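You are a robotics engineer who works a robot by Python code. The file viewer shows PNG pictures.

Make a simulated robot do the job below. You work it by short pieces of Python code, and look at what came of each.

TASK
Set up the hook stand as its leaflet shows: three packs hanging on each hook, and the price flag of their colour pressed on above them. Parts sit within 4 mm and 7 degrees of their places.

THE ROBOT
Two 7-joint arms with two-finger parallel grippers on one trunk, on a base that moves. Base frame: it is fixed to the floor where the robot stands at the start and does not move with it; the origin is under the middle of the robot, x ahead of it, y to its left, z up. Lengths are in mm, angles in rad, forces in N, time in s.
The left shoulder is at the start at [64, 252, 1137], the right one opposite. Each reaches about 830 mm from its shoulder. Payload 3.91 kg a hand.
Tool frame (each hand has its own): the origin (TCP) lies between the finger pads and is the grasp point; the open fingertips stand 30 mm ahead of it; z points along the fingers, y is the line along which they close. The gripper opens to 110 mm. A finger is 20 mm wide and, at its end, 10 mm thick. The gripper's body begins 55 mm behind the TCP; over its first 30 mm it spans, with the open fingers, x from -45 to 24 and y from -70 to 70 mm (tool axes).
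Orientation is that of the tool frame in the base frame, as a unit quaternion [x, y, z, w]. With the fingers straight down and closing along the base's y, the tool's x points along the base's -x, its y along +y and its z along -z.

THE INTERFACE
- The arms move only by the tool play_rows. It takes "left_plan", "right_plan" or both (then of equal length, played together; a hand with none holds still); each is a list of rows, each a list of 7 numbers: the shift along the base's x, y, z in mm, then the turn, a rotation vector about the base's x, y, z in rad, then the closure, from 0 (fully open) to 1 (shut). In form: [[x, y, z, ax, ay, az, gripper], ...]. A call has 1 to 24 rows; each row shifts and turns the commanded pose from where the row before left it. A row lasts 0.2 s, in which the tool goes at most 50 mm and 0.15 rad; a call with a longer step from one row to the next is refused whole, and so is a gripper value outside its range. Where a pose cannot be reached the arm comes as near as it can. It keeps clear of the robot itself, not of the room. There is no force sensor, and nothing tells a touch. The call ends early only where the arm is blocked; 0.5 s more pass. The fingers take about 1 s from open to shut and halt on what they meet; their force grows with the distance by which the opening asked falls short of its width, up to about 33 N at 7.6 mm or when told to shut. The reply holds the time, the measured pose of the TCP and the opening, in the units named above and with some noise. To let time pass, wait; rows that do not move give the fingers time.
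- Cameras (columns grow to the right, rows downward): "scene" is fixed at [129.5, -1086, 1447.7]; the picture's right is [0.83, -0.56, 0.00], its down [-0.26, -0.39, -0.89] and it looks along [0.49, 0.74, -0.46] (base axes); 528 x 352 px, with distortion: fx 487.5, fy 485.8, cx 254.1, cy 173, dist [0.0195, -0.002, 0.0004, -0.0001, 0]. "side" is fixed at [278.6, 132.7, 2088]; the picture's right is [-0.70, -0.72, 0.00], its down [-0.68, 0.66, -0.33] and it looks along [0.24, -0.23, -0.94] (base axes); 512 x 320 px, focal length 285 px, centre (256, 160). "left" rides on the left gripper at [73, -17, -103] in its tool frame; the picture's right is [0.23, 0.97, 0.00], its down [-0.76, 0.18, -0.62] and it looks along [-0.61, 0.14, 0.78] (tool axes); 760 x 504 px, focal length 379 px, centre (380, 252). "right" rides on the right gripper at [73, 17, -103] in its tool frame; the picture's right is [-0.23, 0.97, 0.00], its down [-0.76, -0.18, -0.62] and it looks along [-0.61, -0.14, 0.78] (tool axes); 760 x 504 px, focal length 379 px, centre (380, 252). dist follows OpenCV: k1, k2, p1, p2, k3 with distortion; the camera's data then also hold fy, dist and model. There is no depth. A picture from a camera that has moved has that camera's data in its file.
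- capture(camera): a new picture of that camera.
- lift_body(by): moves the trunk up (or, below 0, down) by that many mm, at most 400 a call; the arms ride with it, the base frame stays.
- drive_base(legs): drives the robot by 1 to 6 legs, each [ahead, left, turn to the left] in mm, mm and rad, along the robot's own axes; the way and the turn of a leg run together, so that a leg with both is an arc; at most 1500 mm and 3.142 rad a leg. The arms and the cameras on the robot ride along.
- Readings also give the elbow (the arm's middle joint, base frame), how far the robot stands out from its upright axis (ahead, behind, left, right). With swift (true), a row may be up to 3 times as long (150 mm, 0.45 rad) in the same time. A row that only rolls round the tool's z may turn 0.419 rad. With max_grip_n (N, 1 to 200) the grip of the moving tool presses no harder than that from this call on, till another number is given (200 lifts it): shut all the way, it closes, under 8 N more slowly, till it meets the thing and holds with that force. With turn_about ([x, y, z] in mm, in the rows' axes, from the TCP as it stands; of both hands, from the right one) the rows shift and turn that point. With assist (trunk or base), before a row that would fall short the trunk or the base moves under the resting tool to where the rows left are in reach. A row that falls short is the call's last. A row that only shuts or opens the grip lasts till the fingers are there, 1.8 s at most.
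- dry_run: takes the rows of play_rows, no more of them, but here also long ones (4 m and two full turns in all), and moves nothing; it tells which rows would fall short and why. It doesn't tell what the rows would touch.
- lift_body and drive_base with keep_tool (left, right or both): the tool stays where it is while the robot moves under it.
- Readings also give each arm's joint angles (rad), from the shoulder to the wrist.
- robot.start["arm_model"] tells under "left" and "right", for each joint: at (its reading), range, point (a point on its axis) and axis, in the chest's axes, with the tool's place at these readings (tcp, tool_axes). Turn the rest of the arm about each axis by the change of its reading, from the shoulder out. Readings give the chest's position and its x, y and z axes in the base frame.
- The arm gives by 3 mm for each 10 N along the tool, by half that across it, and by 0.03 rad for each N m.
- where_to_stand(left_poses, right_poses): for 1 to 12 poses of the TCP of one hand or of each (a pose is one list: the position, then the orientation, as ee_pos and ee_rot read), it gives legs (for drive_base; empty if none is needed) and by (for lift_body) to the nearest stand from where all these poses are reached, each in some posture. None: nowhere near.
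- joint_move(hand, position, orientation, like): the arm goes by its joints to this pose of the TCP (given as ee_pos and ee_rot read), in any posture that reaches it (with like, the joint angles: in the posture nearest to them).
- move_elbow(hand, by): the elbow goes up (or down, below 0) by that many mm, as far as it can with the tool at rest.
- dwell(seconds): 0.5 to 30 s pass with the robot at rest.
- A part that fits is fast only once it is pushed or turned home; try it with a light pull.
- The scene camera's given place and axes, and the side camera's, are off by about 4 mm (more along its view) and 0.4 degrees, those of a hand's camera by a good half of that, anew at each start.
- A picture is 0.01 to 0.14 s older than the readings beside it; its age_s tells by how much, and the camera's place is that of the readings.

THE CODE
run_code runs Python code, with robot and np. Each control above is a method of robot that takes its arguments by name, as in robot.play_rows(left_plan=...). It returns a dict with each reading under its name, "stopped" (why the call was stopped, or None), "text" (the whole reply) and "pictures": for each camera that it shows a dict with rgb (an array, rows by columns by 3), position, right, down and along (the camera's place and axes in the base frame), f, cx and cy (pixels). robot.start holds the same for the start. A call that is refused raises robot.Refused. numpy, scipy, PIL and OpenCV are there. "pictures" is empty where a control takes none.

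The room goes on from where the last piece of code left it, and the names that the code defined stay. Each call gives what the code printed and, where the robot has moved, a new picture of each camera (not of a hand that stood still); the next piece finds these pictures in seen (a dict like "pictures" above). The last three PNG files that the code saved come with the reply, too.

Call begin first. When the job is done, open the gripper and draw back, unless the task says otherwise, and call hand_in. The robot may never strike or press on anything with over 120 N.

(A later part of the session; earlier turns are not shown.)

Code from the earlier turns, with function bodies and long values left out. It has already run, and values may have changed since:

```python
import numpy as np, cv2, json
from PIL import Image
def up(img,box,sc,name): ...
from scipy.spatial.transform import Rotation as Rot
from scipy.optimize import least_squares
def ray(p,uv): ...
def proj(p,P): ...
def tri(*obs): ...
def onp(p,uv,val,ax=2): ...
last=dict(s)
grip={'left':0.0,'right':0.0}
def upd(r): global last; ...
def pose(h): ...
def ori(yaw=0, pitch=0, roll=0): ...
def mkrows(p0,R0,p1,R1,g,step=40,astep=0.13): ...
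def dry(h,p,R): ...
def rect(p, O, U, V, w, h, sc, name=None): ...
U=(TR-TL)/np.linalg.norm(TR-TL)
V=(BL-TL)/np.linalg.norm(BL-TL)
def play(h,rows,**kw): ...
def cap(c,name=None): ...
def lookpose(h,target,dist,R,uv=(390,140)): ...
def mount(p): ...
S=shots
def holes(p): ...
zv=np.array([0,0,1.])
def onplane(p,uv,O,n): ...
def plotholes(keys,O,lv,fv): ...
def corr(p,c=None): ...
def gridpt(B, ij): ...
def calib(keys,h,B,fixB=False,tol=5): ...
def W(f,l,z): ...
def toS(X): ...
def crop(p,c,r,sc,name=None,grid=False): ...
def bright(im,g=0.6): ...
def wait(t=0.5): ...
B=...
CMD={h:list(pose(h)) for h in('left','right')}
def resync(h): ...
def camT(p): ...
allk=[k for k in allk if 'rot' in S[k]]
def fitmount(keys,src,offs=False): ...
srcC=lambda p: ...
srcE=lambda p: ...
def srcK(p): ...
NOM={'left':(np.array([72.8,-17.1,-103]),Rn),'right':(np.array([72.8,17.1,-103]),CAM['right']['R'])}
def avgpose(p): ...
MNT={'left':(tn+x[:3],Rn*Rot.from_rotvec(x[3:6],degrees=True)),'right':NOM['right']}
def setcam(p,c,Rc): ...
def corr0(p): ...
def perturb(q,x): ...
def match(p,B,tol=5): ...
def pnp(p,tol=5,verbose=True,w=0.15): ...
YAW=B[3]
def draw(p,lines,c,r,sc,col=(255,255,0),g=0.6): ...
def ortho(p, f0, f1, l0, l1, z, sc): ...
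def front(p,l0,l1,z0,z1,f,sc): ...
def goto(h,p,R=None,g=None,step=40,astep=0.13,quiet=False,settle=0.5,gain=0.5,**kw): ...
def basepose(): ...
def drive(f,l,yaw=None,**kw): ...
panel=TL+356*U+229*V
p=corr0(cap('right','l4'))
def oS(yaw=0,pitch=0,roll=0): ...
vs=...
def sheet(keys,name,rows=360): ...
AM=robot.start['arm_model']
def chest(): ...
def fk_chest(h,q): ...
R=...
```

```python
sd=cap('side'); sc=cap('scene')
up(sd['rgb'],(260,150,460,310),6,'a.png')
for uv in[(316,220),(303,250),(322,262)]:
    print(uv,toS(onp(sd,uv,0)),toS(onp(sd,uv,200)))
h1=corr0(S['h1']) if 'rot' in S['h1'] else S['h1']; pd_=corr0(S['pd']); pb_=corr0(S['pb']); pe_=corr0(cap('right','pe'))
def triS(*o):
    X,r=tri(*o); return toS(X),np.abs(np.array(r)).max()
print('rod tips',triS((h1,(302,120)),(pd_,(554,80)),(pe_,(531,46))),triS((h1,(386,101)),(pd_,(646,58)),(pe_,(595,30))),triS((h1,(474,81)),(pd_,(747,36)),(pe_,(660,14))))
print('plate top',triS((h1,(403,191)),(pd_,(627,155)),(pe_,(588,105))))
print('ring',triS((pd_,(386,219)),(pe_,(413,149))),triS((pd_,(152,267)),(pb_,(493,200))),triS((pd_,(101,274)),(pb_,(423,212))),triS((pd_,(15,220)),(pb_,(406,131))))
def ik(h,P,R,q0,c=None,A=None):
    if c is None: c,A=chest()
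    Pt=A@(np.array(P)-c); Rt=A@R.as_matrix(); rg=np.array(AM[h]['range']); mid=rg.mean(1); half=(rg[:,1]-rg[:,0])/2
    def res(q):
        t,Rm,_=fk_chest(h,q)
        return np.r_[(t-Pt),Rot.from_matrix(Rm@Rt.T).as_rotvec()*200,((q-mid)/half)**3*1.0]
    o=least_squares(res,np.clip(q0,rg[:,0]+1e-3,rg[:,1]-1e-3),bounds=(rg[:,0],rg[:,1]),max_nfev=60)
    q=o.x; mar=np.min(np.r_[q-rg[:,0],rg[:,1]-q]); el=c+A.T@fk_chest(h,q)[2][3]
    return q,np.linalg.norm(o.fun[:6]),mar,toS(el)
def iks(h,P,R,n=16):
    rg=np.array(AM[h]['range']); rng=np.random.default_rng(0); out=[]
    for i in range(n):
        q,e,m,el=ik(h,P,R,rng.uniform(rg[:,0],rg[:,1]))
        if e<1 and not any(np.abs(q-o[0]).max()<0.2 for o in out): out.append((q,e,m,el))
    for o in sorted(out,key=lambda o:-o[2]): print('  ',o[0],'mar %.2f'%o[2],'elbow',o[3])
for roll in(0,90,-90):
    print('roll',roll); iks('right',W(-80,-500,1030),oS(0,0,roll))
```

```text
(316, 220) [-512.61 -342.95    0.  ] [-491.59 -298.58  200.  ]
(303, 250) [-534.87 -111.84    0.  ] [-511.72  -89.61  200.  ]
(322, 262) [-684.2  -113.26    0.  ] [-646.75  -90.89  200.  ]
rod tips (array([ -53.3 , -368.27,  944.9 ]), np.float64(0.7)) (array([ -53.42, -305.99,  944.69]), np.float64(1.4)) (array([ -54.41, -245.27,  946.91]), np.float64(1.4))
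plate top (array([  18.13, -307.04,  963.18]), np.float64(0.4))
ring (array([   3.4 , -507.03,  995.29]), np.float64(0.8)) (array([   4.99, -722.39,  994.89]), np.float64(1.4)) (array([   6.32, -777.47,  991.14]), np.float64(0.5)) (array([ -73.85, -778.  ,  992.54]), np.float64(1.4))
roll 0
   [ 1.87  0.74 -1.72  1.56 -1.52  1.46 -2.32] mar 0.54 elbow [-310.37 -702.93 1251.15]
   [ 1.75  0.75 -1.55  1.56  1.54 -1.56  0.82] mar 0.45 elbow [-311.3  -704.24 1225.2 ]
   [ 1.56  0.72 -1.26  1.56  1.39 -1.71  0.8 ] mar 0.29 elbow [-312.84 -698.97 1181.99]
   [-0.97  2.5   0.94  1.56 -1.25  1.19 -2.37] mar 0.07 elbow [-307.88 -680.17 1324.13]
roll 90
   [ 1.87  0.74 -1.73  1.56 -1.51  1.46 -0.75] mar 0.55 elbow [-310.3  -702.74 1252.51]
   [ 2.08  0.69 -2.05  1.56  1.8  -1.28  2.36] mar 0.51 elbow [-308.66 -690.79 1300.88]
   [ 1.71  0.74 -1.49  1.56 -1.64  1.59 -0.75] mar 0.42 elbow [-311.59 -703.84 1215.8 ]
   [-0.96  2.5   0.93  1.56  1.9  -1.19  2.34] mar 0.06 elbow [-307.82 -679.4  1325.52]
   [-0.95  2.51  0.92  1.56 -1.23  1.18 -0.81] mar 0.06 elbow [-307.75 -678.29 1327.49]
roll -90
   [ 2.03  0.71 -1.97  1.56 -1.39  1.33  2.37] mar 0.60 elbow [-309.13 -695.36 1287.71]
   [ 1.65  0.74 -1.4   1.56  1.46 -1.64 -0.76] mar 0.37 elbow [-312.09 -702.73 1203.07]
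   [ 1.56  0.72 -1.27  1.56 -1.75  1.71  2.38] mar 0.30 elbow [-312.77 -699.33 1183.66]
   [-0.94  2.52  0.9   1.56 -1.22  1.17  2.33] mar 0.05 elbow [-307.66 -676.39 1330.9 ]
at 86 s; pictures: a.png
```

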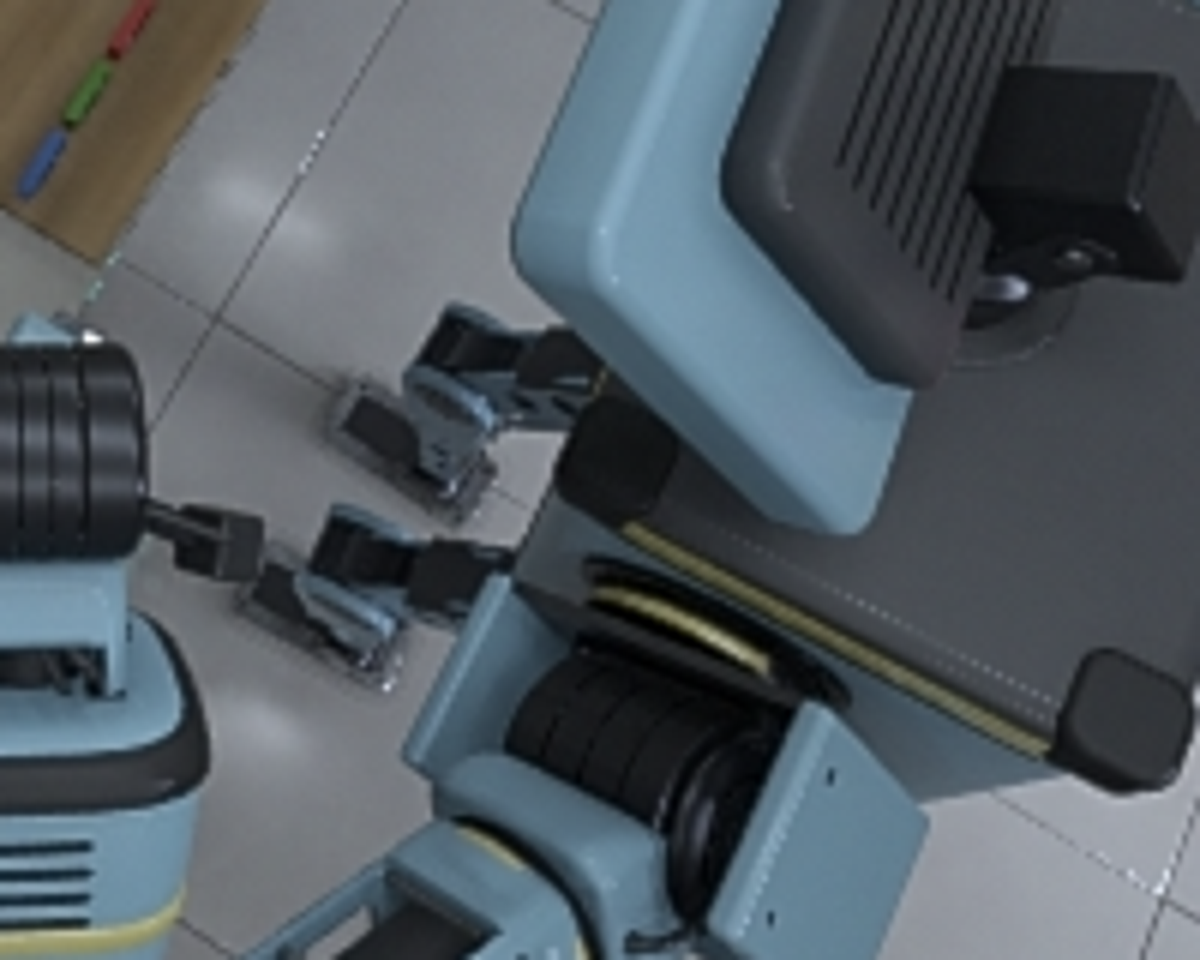

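```python
def jmove(h,P,R,like):
    r=upd(robot.joint_move(hand=h,position=[float(x) for x in P],orientation=[float(x) for x in R.as_quat()],like=[float(x) for x in like]))
    if r['stopped'] or not r['text'].startswith('time_s'): print('JM',r['stopped'],r['text'][:r['text'].find('time_s')])
    wait(); resync(h); print(h,toS(last[h+'_ee_pos']),last[h+'_joint angles'],toS(last[h+'_elbow']))
P=W(-150,-520,1240);R=oS(0,10)
q,e,m,el=ik('right',P,R,[1.87,0.74,-1.72,1.56,1.6,-1.46,0.82]);print(q,e,m,el)
jmove('right',P,R,q)
print(last['text'])
```

```text
[ 2.3   0.91 -1.64  1.83  1.81 -1.7   0.93] 0.003260049805805345 0.305309654380435 [-376.11 -746.25 1345.  ]
right [-149.4  -520.33 1240.1 ] [2.229, 0.913, -1.552, 1.831, 1.782, -1.745, 0.937] [-370.75 -745.09 1335.3 ]
time_s: 93.1
left_ee_pos: [329.5, 79.4, 1344.9]
left_ee_rot: [-0.117, 0.992, 0.005, 0.044]
left_finger_gap: 110.0
left_joint angles: [2.538, 1.009, -1.539, 1.864, 2.11, -2.005, 0.983]
left_elbow: [108.1, 246.5, 1375.0]
right_ee_pos: [565.7, -457.8, 1240.1]
right_ee_rot: [-0.117, 0.989, 0.009, 0.087]
right_finger_gap: 110.0
right_joint angles: [2.229, 0.913, -1.552, 1.831, 1.782, -1.745, 0.937]
right_elbow: [401.9, -727.4, 1335.3]
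trunk travel left (down, up): [-490.0, 24.0]
robot x, y, heading: [61.1, -298.2, 0.239]
stands out: [485.0, 280.0, 586.0, 565.0]
chest position: [67.2, -297.9, 1243.2]
chest axes: [[0.9478, 0.2272, -0.2237], [-0.2331, 0.9724, 0.0], [0.2176, 0.0522, 0.9747]]
at 93 s; pictures: scene, right, side
```

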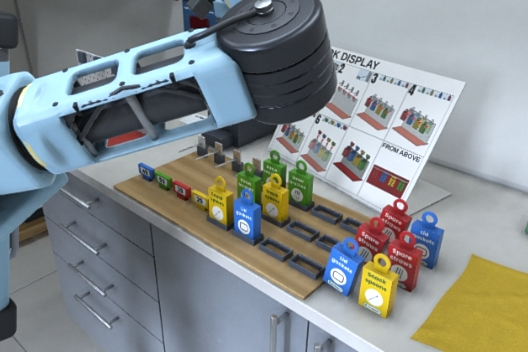

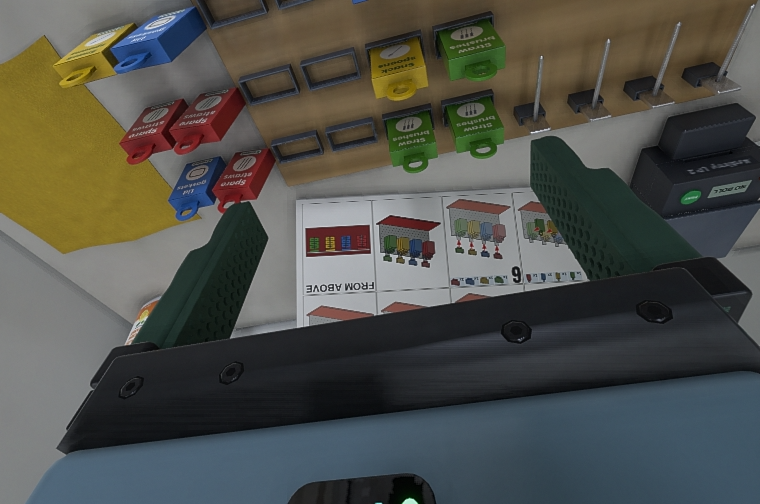

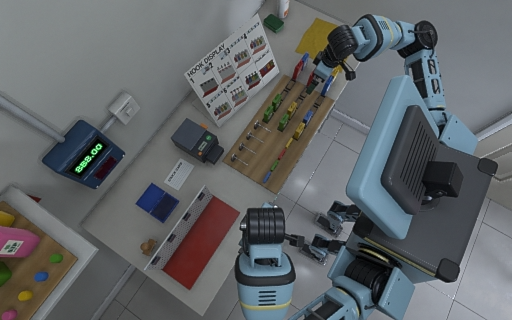

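```python
drive(-570,60)
print(toS(last['left_ee_pos']))
goto('left',W(-200,480,1250),oS(50,25))
```

```text
base [-565.05   54.12   13.29] out [485.0, 280.0, 586.0, 565.0]
[-217.01  361.59 1344.6 ]
left at S [-198.71  480.87 1250.5 ] err [1.29 0.87 0.5 ] ang [-0.11  0.23  0.13] gap 110.0
at 100 s; pictures: scene, right, left, side
```

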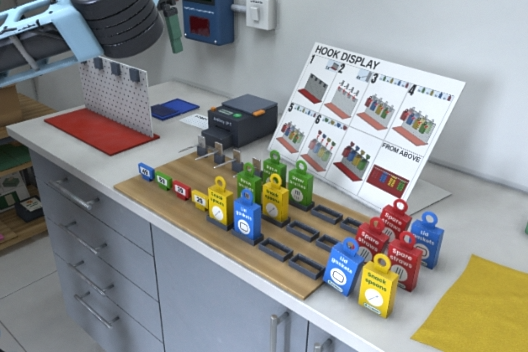

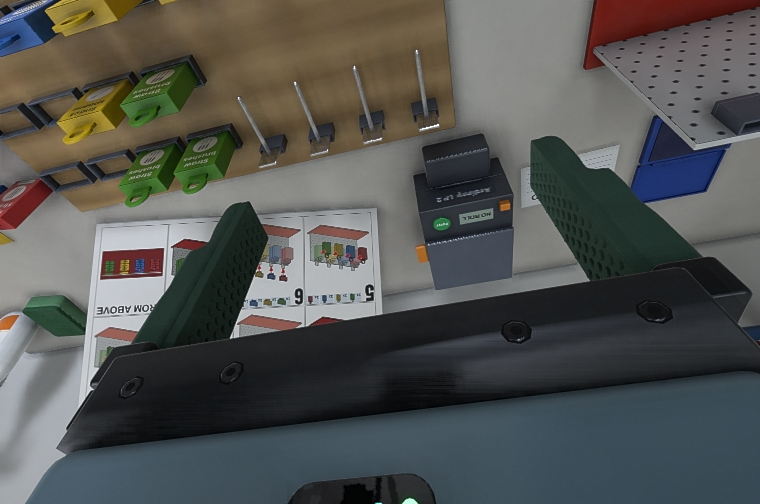

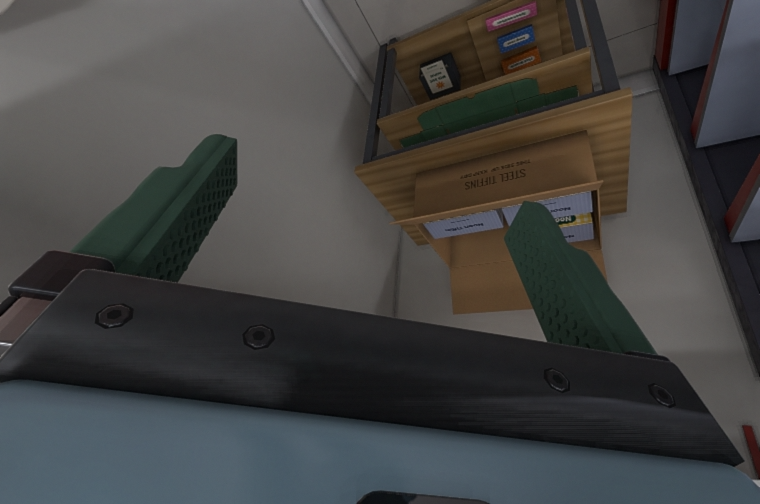

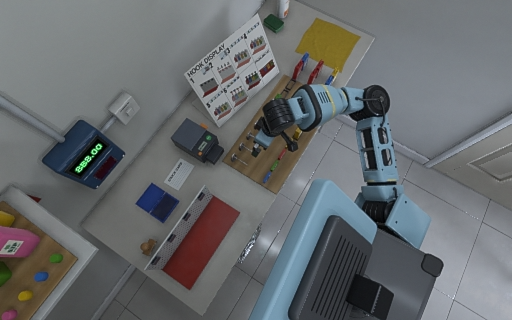

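```python
q=corr0(cap('left'))
for nm,uv in[('shelf foot',(383,45)),('shelf foot2',(572,0)),('cab foot',(658,68)),('cab foot2',(660,10))]:
    print(nm,toS(onp(q,uv,0)))
goto('left',W(-220,400,1300),oS(0,10))
vs=[('ha',W(10,-280,1060),oS(0,0)),('hb',W(-50,-280,1030),oS(10,35)),('hc',W(-10,-215,1030),oS(0,0,90)),('fa',W(-150,-260,1030),oS(0,0)),('fb',W(-190,-260,1000),oS(0,25))]
for nm,P,R in vs:
    t=dry('right',P,R)
    if 'every row' in t:
        goto('right',P,R); cap('right',nm)
    else: print(nm,t)
sheet(['ha','hb','hc','fa','fb'],'b.png')
```

```text
shelf foot [ 265.97 1124.89    0.  ]
shelf foot2 [-353.33 1240.61    0.  ]
cab foot [-606.85 1619.7     0.  ]
cab foot2 [-594.58 1387.23    0.  ]
left at S [-221.35  400.22 1299.9 ] err [-1.35  0.22 -0.1 ] ang [ 0.08 -0.04  0.33] gap 110.0
right at S [  10.15 -278.82 1058.4 ] err [ 0.15  1.18 -1.6 ] ang [0.   0.   0.04] gap 110.0
right at S [ -50.38 -279.74 1029.4 ] err [-0.38  0.26 -0.6 ] ang [0.2  0.21 0.15] gap 110.0
right at S [ -10.43 -213.65 1030.6 ] err [-0.43  1.35  0.6 ] ang [0.32 0.04 0.11] gap 110.0
right at S [-150.94 -260.02 1030.3 ] err [-0.94 -0.02  0.3 ] ang [ 0.1   0.13 -0.07] gap 110.0
right at S [-190.   -260.97 1002.4 ] err [-0.   -0.97  2.4 ] ang [-0.29 -0.03 -0.29] gap 110.0
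at 115 s; pictures: scene, right, left, side, b.png
```

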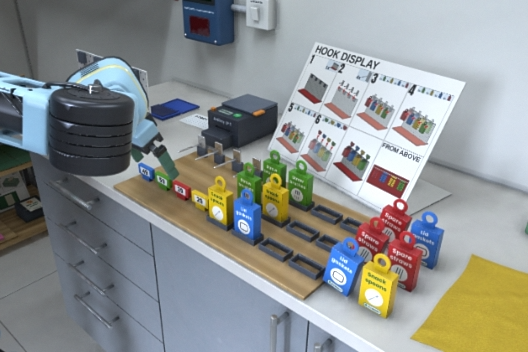

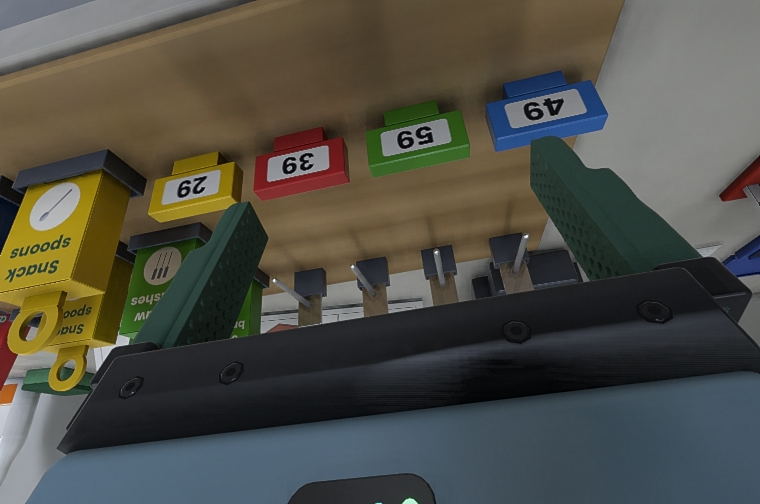

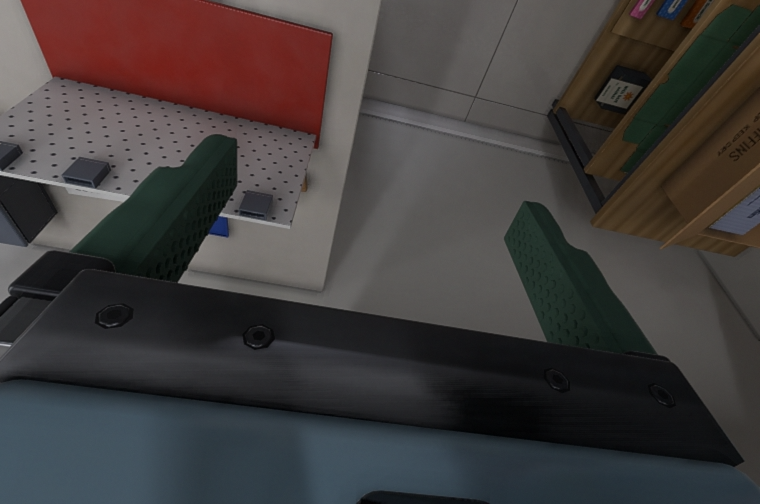

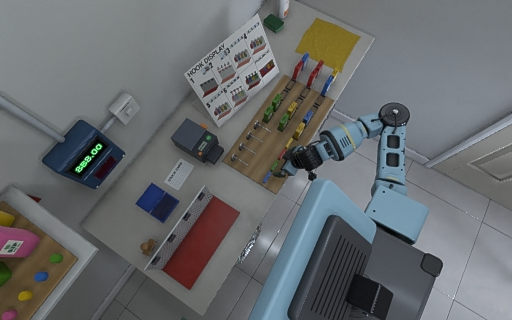

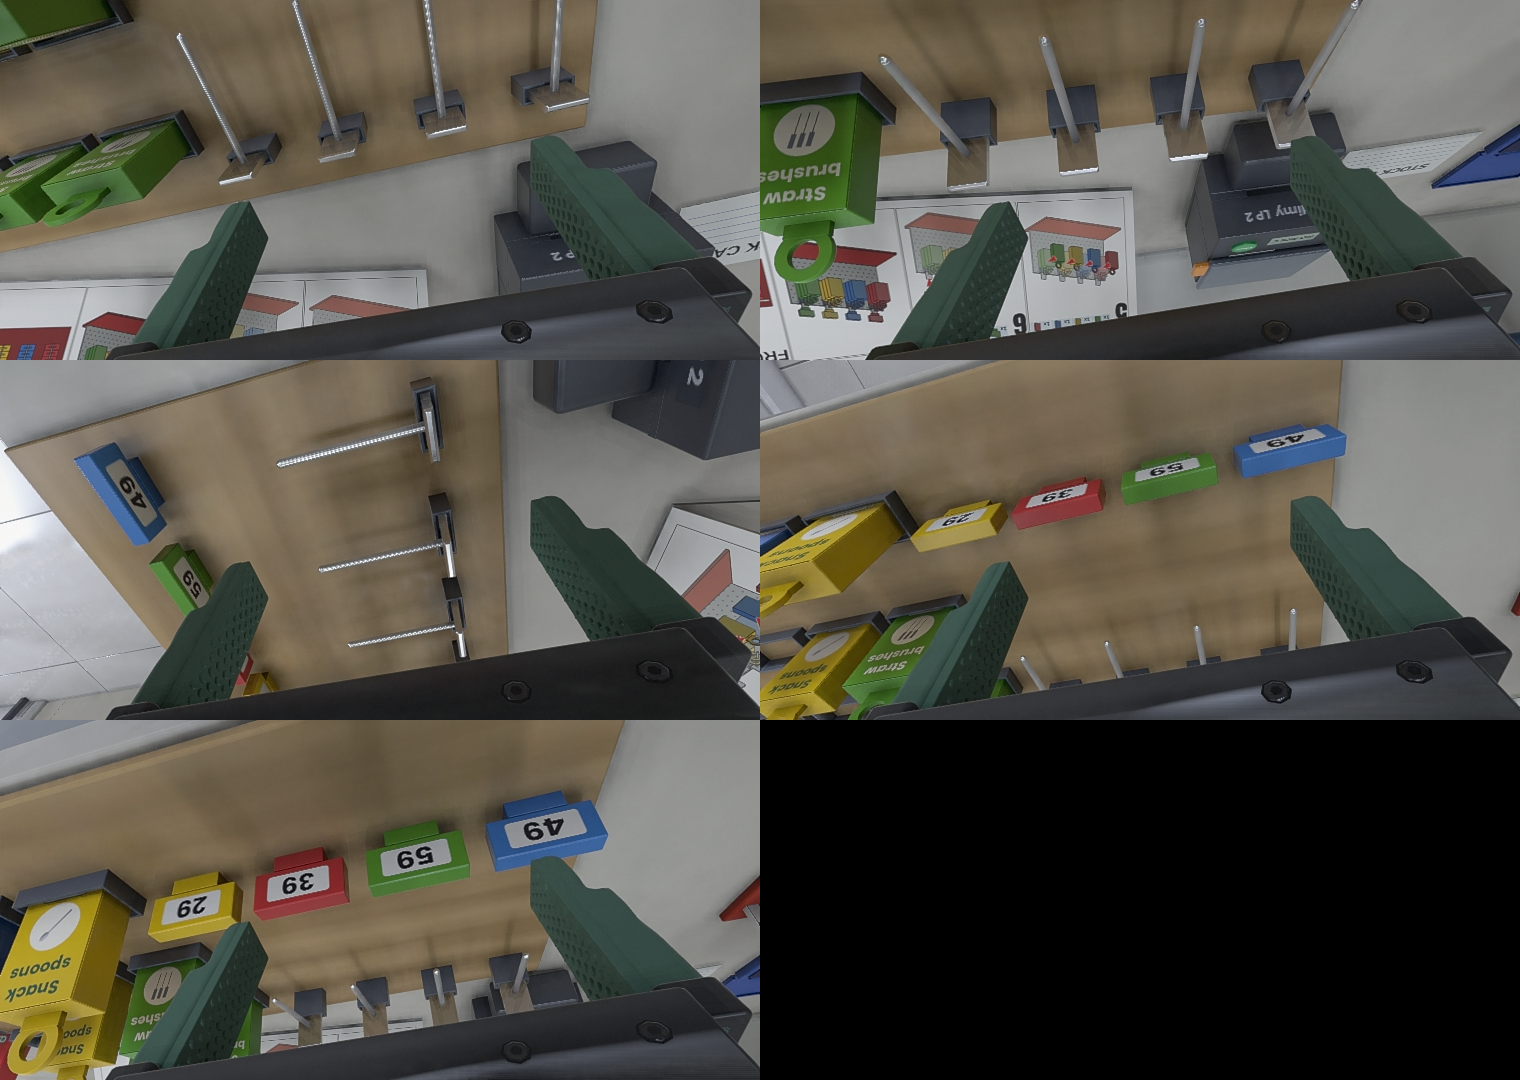

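```python
goto('right',W(-190,-260,1100),oS(0,15),quiet=True,settle=0)
goto('right',W(-170,-200,1230),oS(0,10))
drive(-570,300)
print(toS(last['left_ee_pos']),toS(last['right_ee_pos']))
vr=[(W(-130,100,1130),oS(0,25)),(W(-150,180,1110),oS(15,35)),(W(-70,130,1170),oS(20,0)),(W(-80,220,1170),oS(-10,0)),(W(-120,150,1140),oS(0,15,30)),(W(-120,120,1140),oS(0,15,-30)),(W(-110,100,1050),oS(5,30)),(W(-100,150,1150),oS(0,10,65)),(W(-100,170,1150),oS(0,10,-65)),(W(-100,200,1130),oS(0,15))]
for i,(P,R) in enumerate(vr):
    t=dry('right',P,R)
    if 'every row' in t:
        goto('right',P,R,quiet=True); cap('right','dr%d'%i)
    else: print(i,t)
sheet(['dr%d'%i for i in range(10)],'b.png',300)
```

```text
right at S [-169.38 -198.43 1229.9 ] err [ 0.62  1.57 -0.1 ] ang [ 0.13 -0.14 -0.13] gap 110.0
base [-568.18  301.15   13.24] out [431.0, 280.0, 618.0, 578.0]
[-224.79  644.64 1299.8 ] [-173.88   47.17 1230.7 ]
at 145 s; pictures: scene, right, left, side, b.png
```

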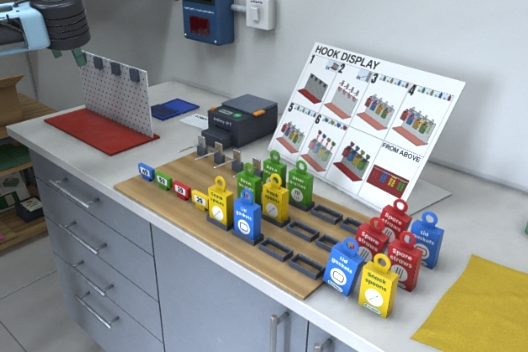

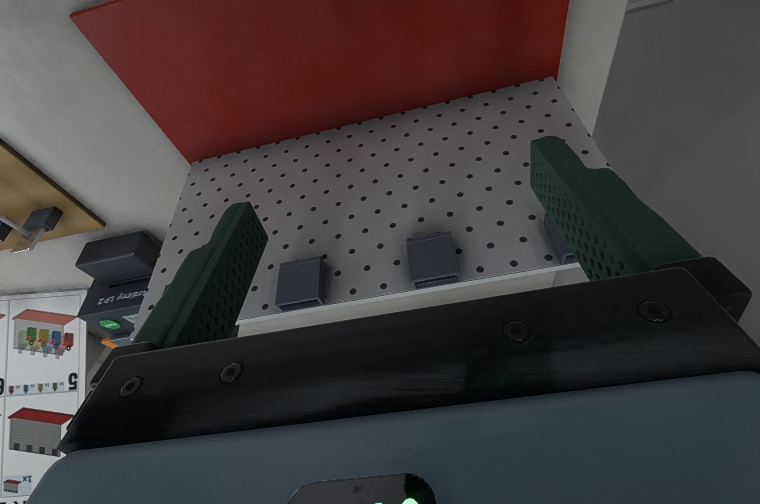

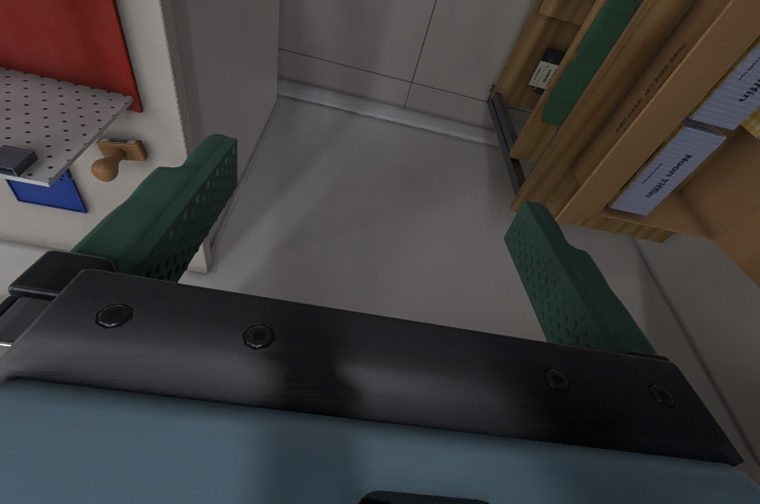

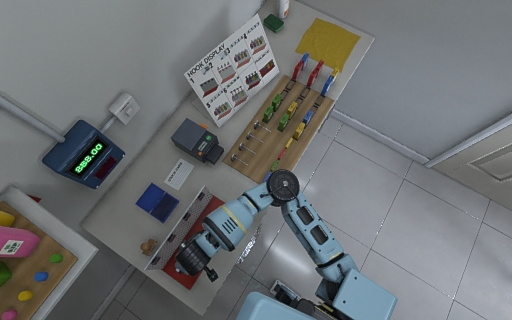

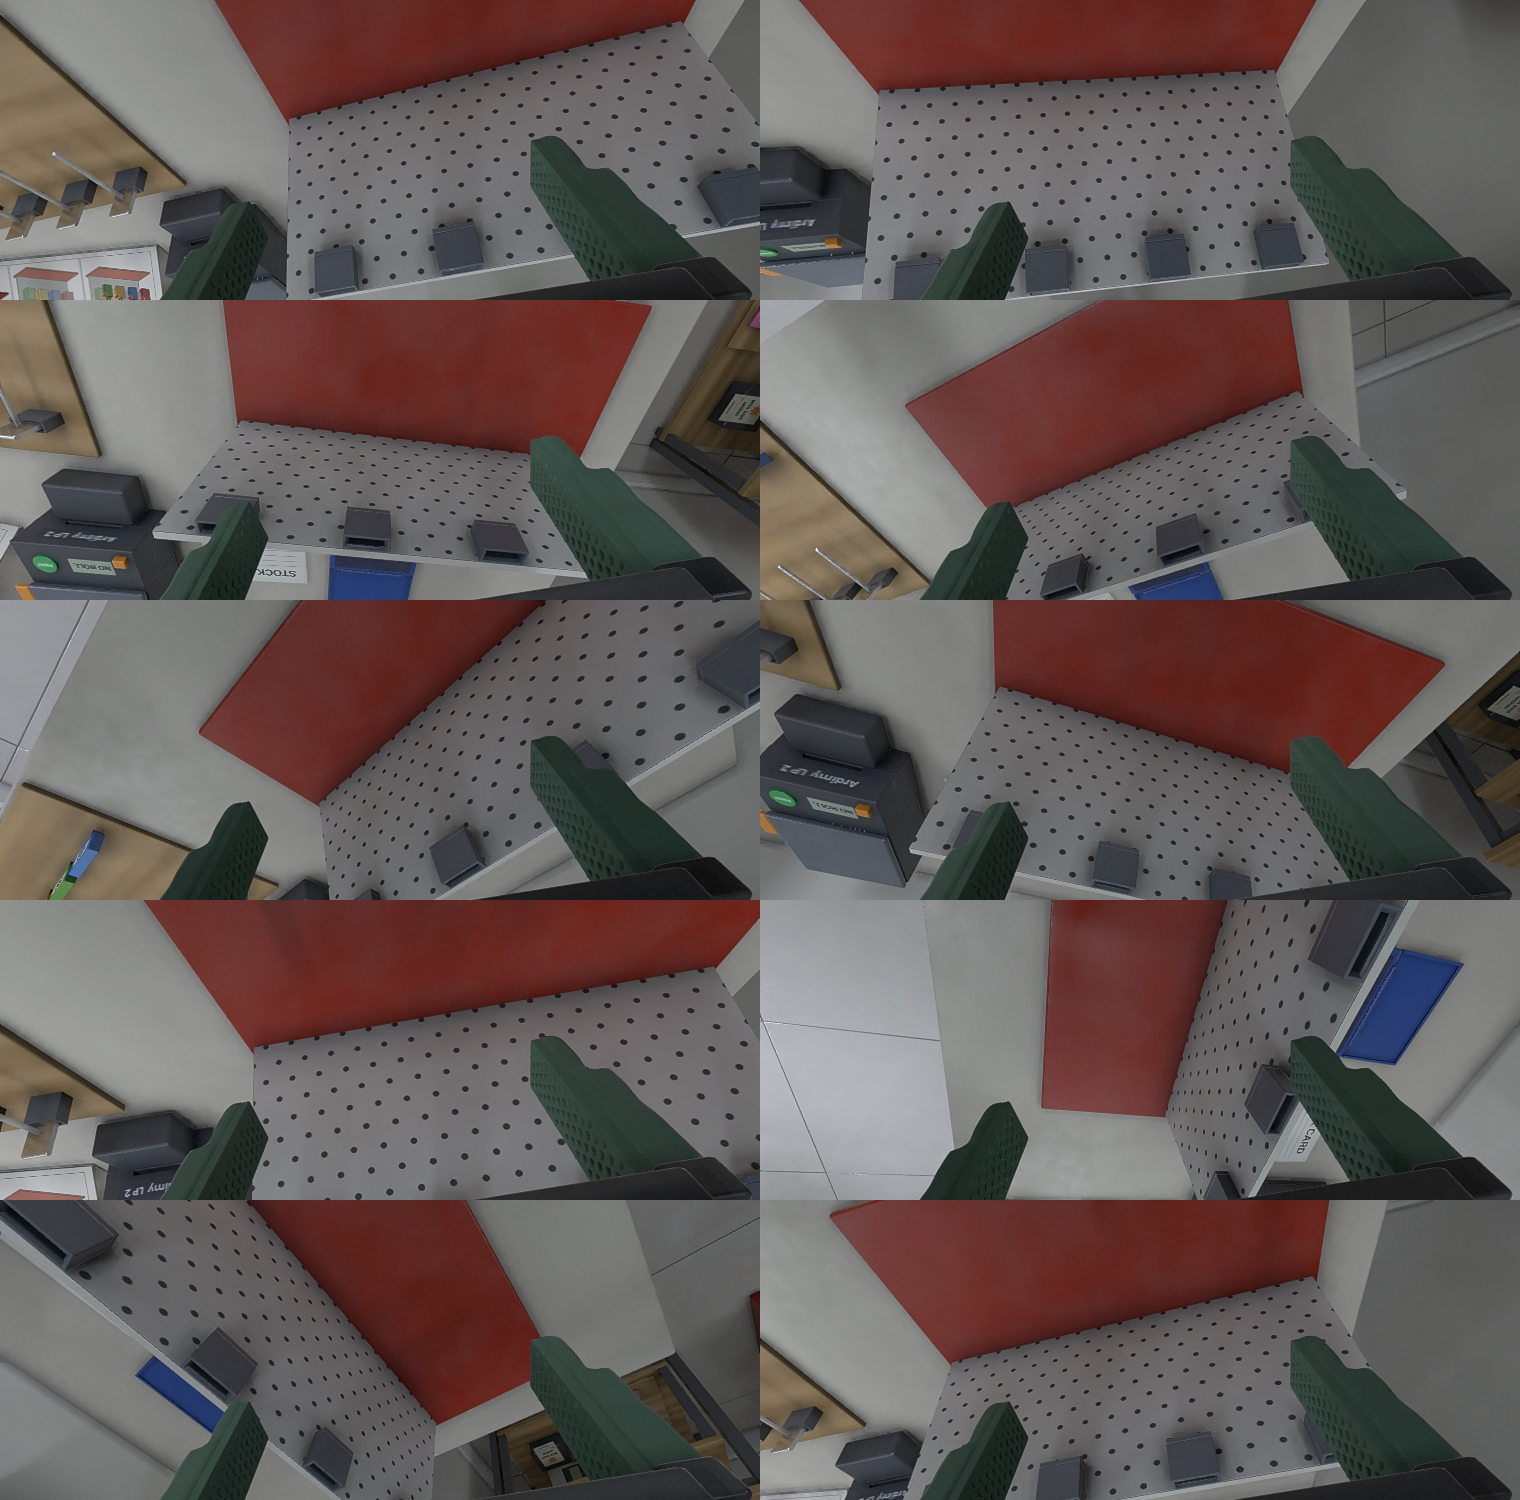

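```python
def holes(p):
    g=cv2.cvtColor(p['rgb'],cv2.COLOR_RGB2GRAY).astype(np.float32)
    bg=cv2.medianBlur(g.astype(np.uint8),19).astype(np.float32)
    d=(bg-g)/np.maximum(bg,1)
    m=(d>0.25).astype(np.uint8)
    n,lab,st,ce=cv2.connectedComponentsWithStats(m)
    out=[]
    rgb=cv2.medianBlur(p['rgb'],19).astype(int)
    for i in range(1,n):
        x,y,w,h,a=st[i]
        if a<5 or a>130 or w>16 or h>16 or x<4 or y<4 or x+w>755 or y+h>495: continue
        cx,cy=ce[i]; c=rgb[int(cy),int(cx)]
        if c.max()-c.min()>0.3*c.mean() or c.mean()<55: continue
        ring=g[y-3:y+h+3,x-3:x+w+3]; e=np.r_[ring[0],ring[-1],ring[:,0],ring[:,-1]]
        if e.std()>0.07*e.mean(): continue
        Wt=np.clip(d[y-1:y+h+1,x-1:x+w+1]-0.08,0,None); yy,xx=np.mgrid[y-1:y+h+1,x-1:x+w+1]
        out.append(((Wt*xx).sum()/Wt.sum(),(Wt*yy).sum()/Wt.sum()))
    return np.array(out)
rk=['dr%d'%i for i in range(10)]
lk=[k for k in allk if k[0] in 'cd']
for it in range(2):
    FP={k:pnp(S[k],tol=7,w=0.002,verbose=(it==1 and k in rk)) for k in rk+lk}
    def res(x):
        out=[]; dR=Rot.from_euler('z',x[15],degrees=True)
        for k in FP:
            h=S[k]['hand']; o=0 if h=='left' else 6
            t,R=avgpose(S[k]); c=t+R.apply(NOM[h][0]+x[o:o+3]); Rc=R*NOM[h][1]*Rot.from_rotvec(x[o+3:o+6],degrees=True)
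            c2,R2=camT(FP[k]); c2=dR.apply(c2-B[:3])+B[:3]+x[12:15]; R2=dR*R2
            out.append(np.r_[c-c2,(Rc*R2.inv()).as_rotvec(degrees=True)*7])
        return np.r_[np.concatenate(out),x[:3]/2.5*0.45,x[6:9]/2.5*0.45]
    o=least_squares(res,np.zeros(16),loss='soft_l1',f_scale=0.8); x=o.x; print(x)
    r=o.fun[:-6].reshape(-1,6); r[:,3:]/=7; print(r[:10]); print(r.std(0))
    for h,oo in(('left',0),('right',6)): MNT[h]=(NOM[h][0]+x[oo:oo+3],NOM[h][1]*Rot.from_rotvec(x[oo+3:oo+6],degrees=True))
    B[:3]+=x[12:15];B[3]+=x[15]
    a=np.radians(B[3]); fv=np.array([np.cos(a),np.sin(a),0]); lv=np.array([-np.sin(a),np.cos(a),0]); YAW=B[3]
print(B)
```

```text
[-0.26 -0.22  1.66  0.04 -0.13 -0.07  2.64 -2.2  -0.78 -0.05 -0.18  0.09  0.06  0.28 -0.43  0.03]
[[ 0.15 -0.89  0.43  0.11 -0.1  -0.01]
 [-0.5  -0.21 -0.19 -0.04 -0.01  0.07]
 [ 0.66 -0.44  0.07 -0.06  0.08  0.04]
 [-0.28  0.71  0.29 -0.03  0.06  0.  ]
 [-0.34  0.52 -0.19 -0.04 -0.02 -0.09]
 [ 0.32  0.66 -0.48  0.04  0.02  0.03]
 [ 0.11 -0.83  0.16  0.04 -0.05  0.05]
 [ 0.48 -0.15 -0.2  -0.01  0.06 -0.1 ]
 [ 0.04  0.21 -0.49 -0.05 -0.04  0.01]
 [-0.33  0.51  0.28  0.03  0.01  0.01]]
[0.37 0.49 0.34 0.04 0.05 0.05]
pnp n 138 dpos [-0.15  0.89 -0.43] drot [ 0.1  -0.05 -0.1 ] rms 0.04
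pnp n 137 dpos [0.5  0.21 0.19] drot [-0.01 -0.05  0.06] rms 0.11
pnp n 106 dpos [-0.66  0.44 -0.07] drot [-0.09  0.    0.05] rms 0.17
pnp n 94 dpos [ 0.17 -0.6  -0.22] drot [-0.07  0.01  0.03] rms 0.06
pnp n 120 dpos [ 0.33 -0.51  0.19] drot [ 0.05  0.08 -0.04] rms 0.05
pnp n 120 dpos [-0.37 -0.65  0.47] drot [-0.01 -0.06 -0.02] rms 0.13
pnp n 106 dpos [-0.11  0.83 -0.16] drot [ 0.05 -0.07 -0.01] rms 0.03
pnp n 80 dpos [-0.4   0.24  0.24] drot [-0.    0.08 -0.04] rms 0.06
pnp n 110 dpos [-0.01 -0.16  0.47] drot [-0.02  0.03  0.05] rms 0.05
pnp n 113 dpos [ 0.26 -0.4  -0.26] drot [-0.02 -0.04 -0.02] rms 0.12
[-0.23 -0.23  1.67  0.04 -0.13 -0.06  2.67 -2.17 -0.77 -0.06 -0.19  0.09 -0.02 -0.04 -0.02 -0.  ]
[[ 0.13 -0.85  0.43  0.11 -0.1  -0.02]
 [-0.52 -0.18 -0.19 -0.04 -0.01  0.06]
 [ 0.63 -0.41  0.09 -0.07  0.07  0.03]
 [-0.2   0.65  0.24 -0.02  0.07  0.01]
 [-0.35  0.57 -0.18 -0.04 -0.02 -0.1 ]
 [ 0.35  0.67 -0.46  0.03  0.03  0.03]
 [ 0.1  -0.79  0.16  0.04 -0.05  0.04]
 [ 0.41 -0.16 -0.22 -0.01  0.05 -0.09]
 [-0.    0.15 -0.46 -0.04 -0.05  0.01]
 [-0.29  0.44  0.27  0.04  0.01  0.02]]
[0.36 0.48 0.34 0.04 0.05 0.05]
[591.61  83.17 925.35  13.3   20.    16.  ]
at 145 s; pictures: none, as the robot has not moved
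```

```python
C={k:corr0(S[k]) for k in['ha','hb','hc','fa','fb','pd','pe','pb']}
def ticks(im,u0,u1,v0,v1,sc,step=10,col=(255,255,0)):
    # u runs from u1 (left) down to u0, v from v1 (top) down to v0
    im=im.copy()
    for u in range(int(np.ceil(u0/step)*step),int(u1)+1,step):
        x=int((u1-u)*sc); cv2.line(im,(x,0),(x,7),col,1)
        if (u//step)%2==0 or step*sc>50: cv2.putText(im,str(u),(x-12,19),0,0.35,col,1)
    for v in range(int(np.ceil(v0/step)*step),int(v1)+1,step):
        y=int((v1-v)*sc); cv2.line(im,(0,y),(7,y),col,1); cv2.putText(im,str(v),(9,y+4),0,0.35,col,1)
    return im
def ortho(p,f0,f1,l0,l1,z,sc): return ticks(bright(rect(p,W(f1,l1,z),-lv,-fv,l1-l0,f1-f0,sc),0.7),l0,l1,f0,f1,sc)
def front(p,l0,l1,z0,z1,f,sc): return ticks(bright(rect(p,W(f,l1,z1),-lv,-zv,l1-l0,z1-z0,sc),0.7),l0,l1,z0,z1,sc)
def side(p,f0,f1,z0,z1,l,sc): return ticks(bright(rect(p,W(f1,l,z1),-fv,-zv,f1-f0,z1-z0,sc),0.7),f0,f1,z0,z1,sc)
def sv(name,ims,ax=0): Image.fromarray(np.concatenate(ims,ax)).save(name)
sv('a.png',[ortho(C[k],0,40,-400,-160,963,6) for k in['ha','hb','hc','pd']])
sv('b.png',[front(C[k],-400,-160,900,975,17.5,6) for k in['hb','fb']])
print('tips',[triS(*o) for o in[((C['hb'],(123.5,60)),(C['ha'],(180,36.5)),(C['fa'],(263,299))),((C['hb'],(284,40)),(C['ha'],(295,3)),(C['fa'],(347,284)),(C['hc'],(349,285))),((C['hb'],(441,22)),(C['fa'],(437,268)),(C['hc'],(321,210))),((C['hb'],(597,5)),(C['fa'],(533,251)),(C['hc'],(279,105)))]])
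```

```text
tips [(array([ -55.31, -371.61,  943.68]), np.float64(1.2)), (array([ -56.48, -308.75,  944.91]), np.float64(2.8)), (array([ -56.6 , -246.89,  944.87]), np.float64(1.2)), (array([ -56.95, -184.87,  945.58]), np.float64(1.9))]
at 145 s; pictures: a.png, b.png
```

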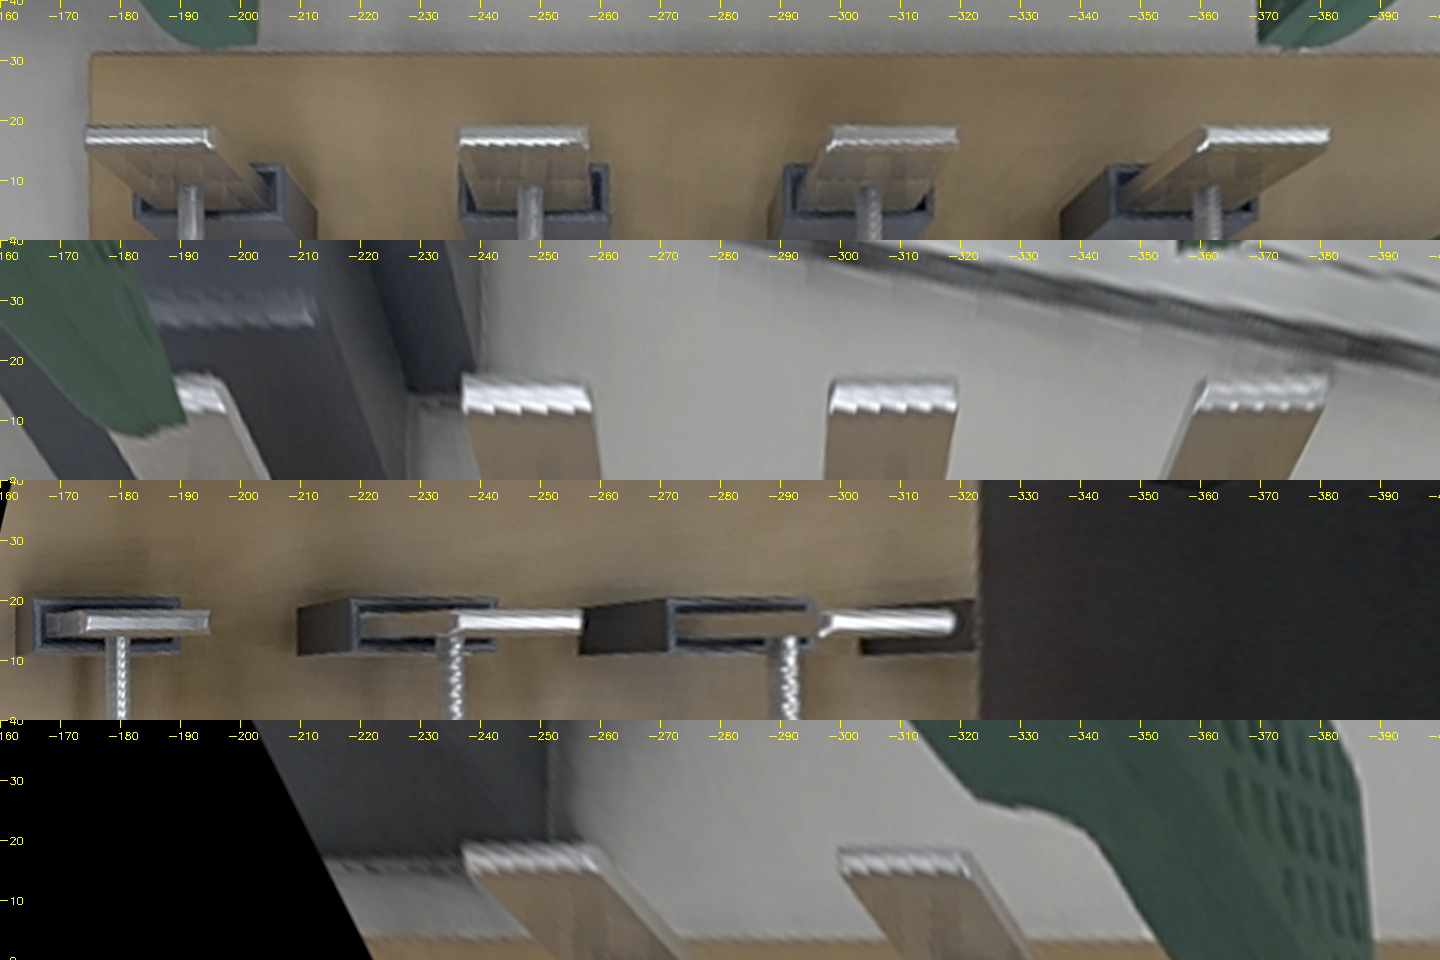

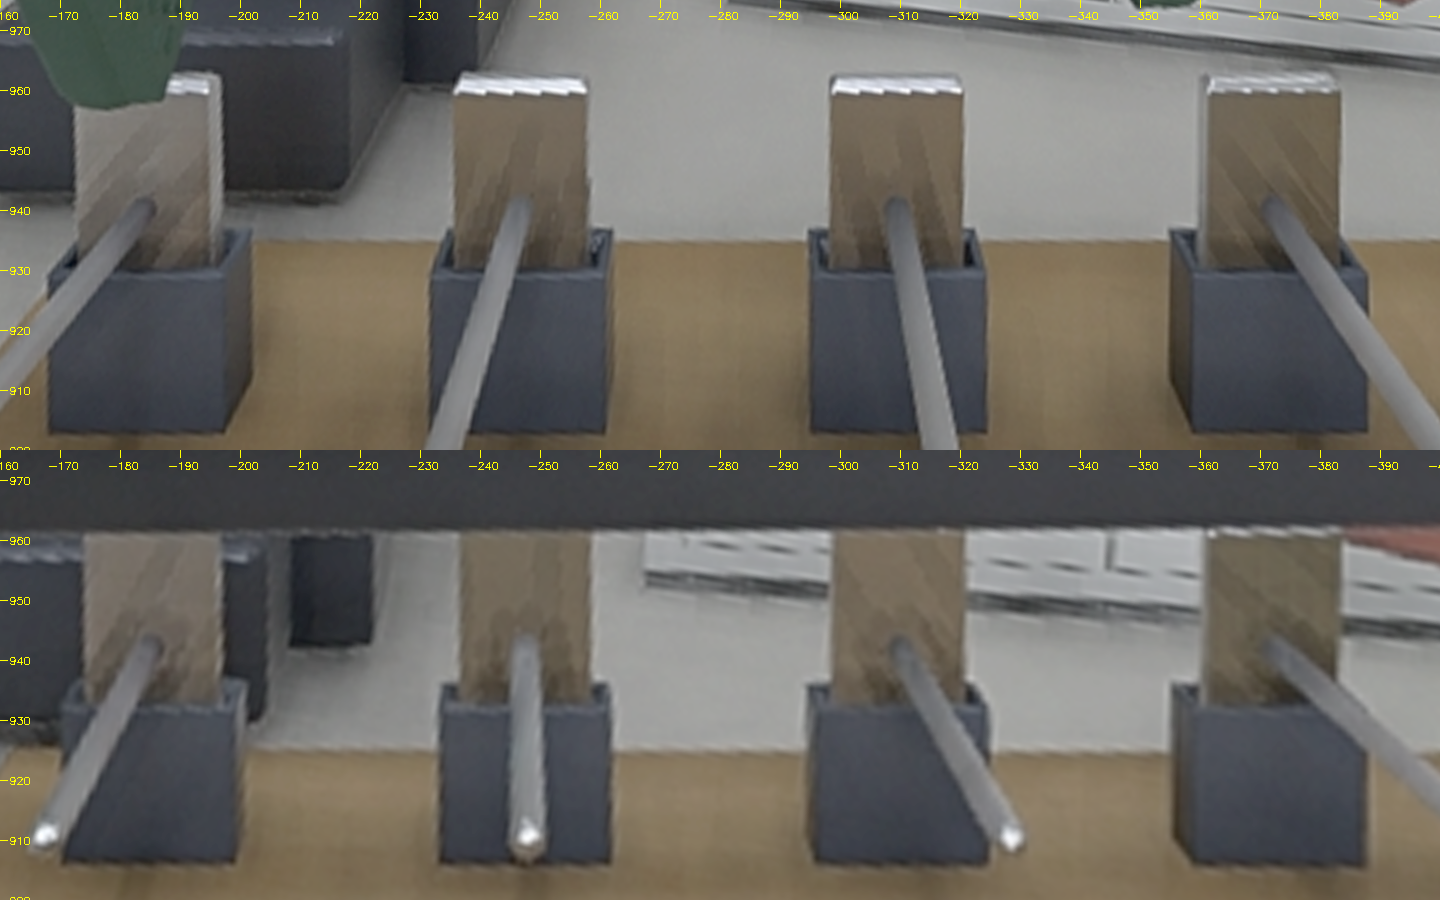

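```python
HL=np.array([-184.8,-246.8,-308.8,-370.8]); HF=16.6
RH=oS(0,0,-90)
def G(gap): return float(np.clip(1-gap/110,0,1))
def setgrip(h,g,**kw):
    grip[h]=g
    r=upd(robot.play_rows(**{h+'_plan':[[0,0,0,0,0,0,float(g)]]},**kw)); wait(0.5)
    print(h,'gap',last[h+'_finger_gap'],r['stopped'] or '')
def tpose(h,name=None,usepnp=False):
    p=cap(h,name); q=pnp(p) if usepnp else corr0(p)
    return q
def fine(h,P,R,tol=0.45,n=2,name=None):
    # small corrections on the averaged pose reading
    for i in range(n+1):
        q=tpose(h,name); t,Rm=q['T']; e=np.array(P)-t; er=R*Rm.inv()
        if i==n or (np.linalg.norm(e)<tol*1.6 and er.magnitude()<0.004): break
        if np.linalg.norm(e)>6: print('fine: far off',e); break
        k=1.0 if i==0 else 0.6
        play(h,[list(map(float,np.r_[k*e,k*er.as_rotvec(),grip[h]]))]); wait(0.5)
    CMD[h]=[t if np.linalg.norm(e)>2 else (t+np.array(P))/2,Rm if er.magnitude()>0.01 else Rot.concatenate([Rm,R]).mean()]
    print('fine',h,toS(t),'ang',(Rm*R.inv()).as_rotvec(degrees=True),'iters',i)
    return q
print(dry('left',W(-190,400,1150),oS(-30,40)))
goto('right',W(-150,60,1200),RH,g=G(30))
drive(-560,50)
print(dry('right',W(HF,HL[0],1030),RH))
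goto('right',W(HF,HL[0],1100),RH,settle=0,quiet=True)
goto('right',W(HF,HL[0],1005),RH)
q=fine('right',W(HF,HL[0],1005),RH)
print(last['right_joint angles'])
```

```text
every row is in reach
right at S [-149.35   61.54 1203.2 ] err [0.65 1.54 3.2 ] ang [ 0.41 -0.03  0.18] gap 29.8
base [-559.13   48.17   12.95] out [477.0, 280.0, 618.0, 555.0]
every row is in reach
right at S [  15.8  -184.77 1004.2 ] err [-0.8   0.03 -0.8 ] ang [-0.16 -0.02  0.02] gap 29.8
fine right [  16.84 -184.8  1004.82] ang [-0.17  0.01  0.03] iters 0
[1.728, 0.557, -1.573, 1.237, 1.524, -1.515, -0.89]
at 155 s; pictures: scene, right, left, side
```

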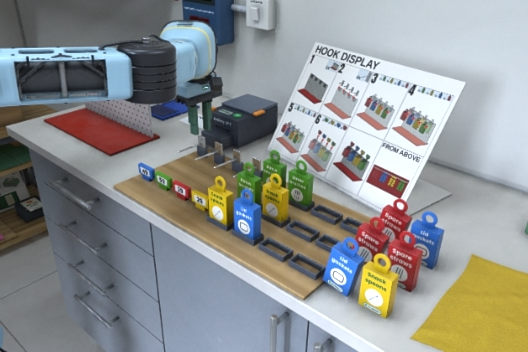

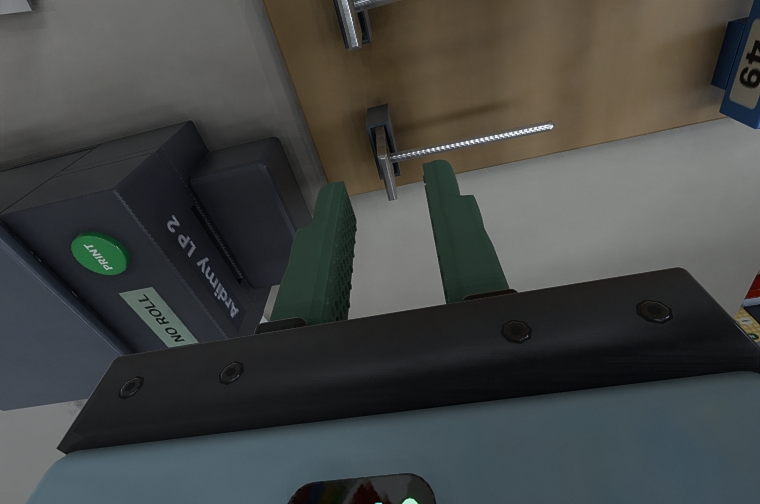

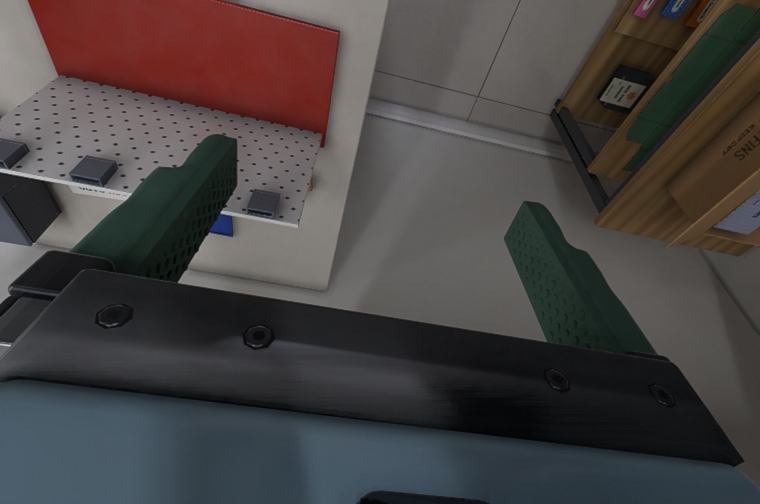

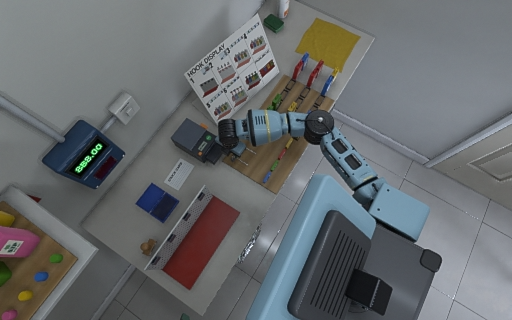

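```python
def boxlines(T,lo,hi):
    x0,y0,z0=lo;x1,y1,z1=hi
    L=[[(x0,y0,z),(x1,y0,z),(x1,y1,z),(x0,y1,z),(x0,y0,z)] for z in(z0,z1)]+[[(x,y,z0),(x,y,z1)] for x in(x0,x1) for y in(y0,y1)]
    return [np.array([T(p) for p in l]) for l in L]
def Tt(q):
    t,R=q['T']; return lambda p:t+R.apply(p)
Tw=lambda p:W(*p)
def fingerlines(q,gap):
    return boxlines(Tt(q),(-10,gap/2,5),(10,gap/2+10,30))+boxlines(Tt(q),(-10,-gap/2-10,5),(10,-gap/2,30))
def hooklines(f,l,ztop):
    return boxlines(Tw,(f-1.75,l-10.5,ztop-54),(f+1.75,l+10.5,ztop))+[np.array([W(f-1.75,l,ztop-20.5),W(f-73.6,l,ztop-17.5)])]
im=draw(q,fingerlines(q,29.8)+hooklines(HF,HL[0],962.5),(430,170),(140,90),5)
Image.fromarray(im).save('a.png')
```

```text
at 155 s; pictures: a.png
```

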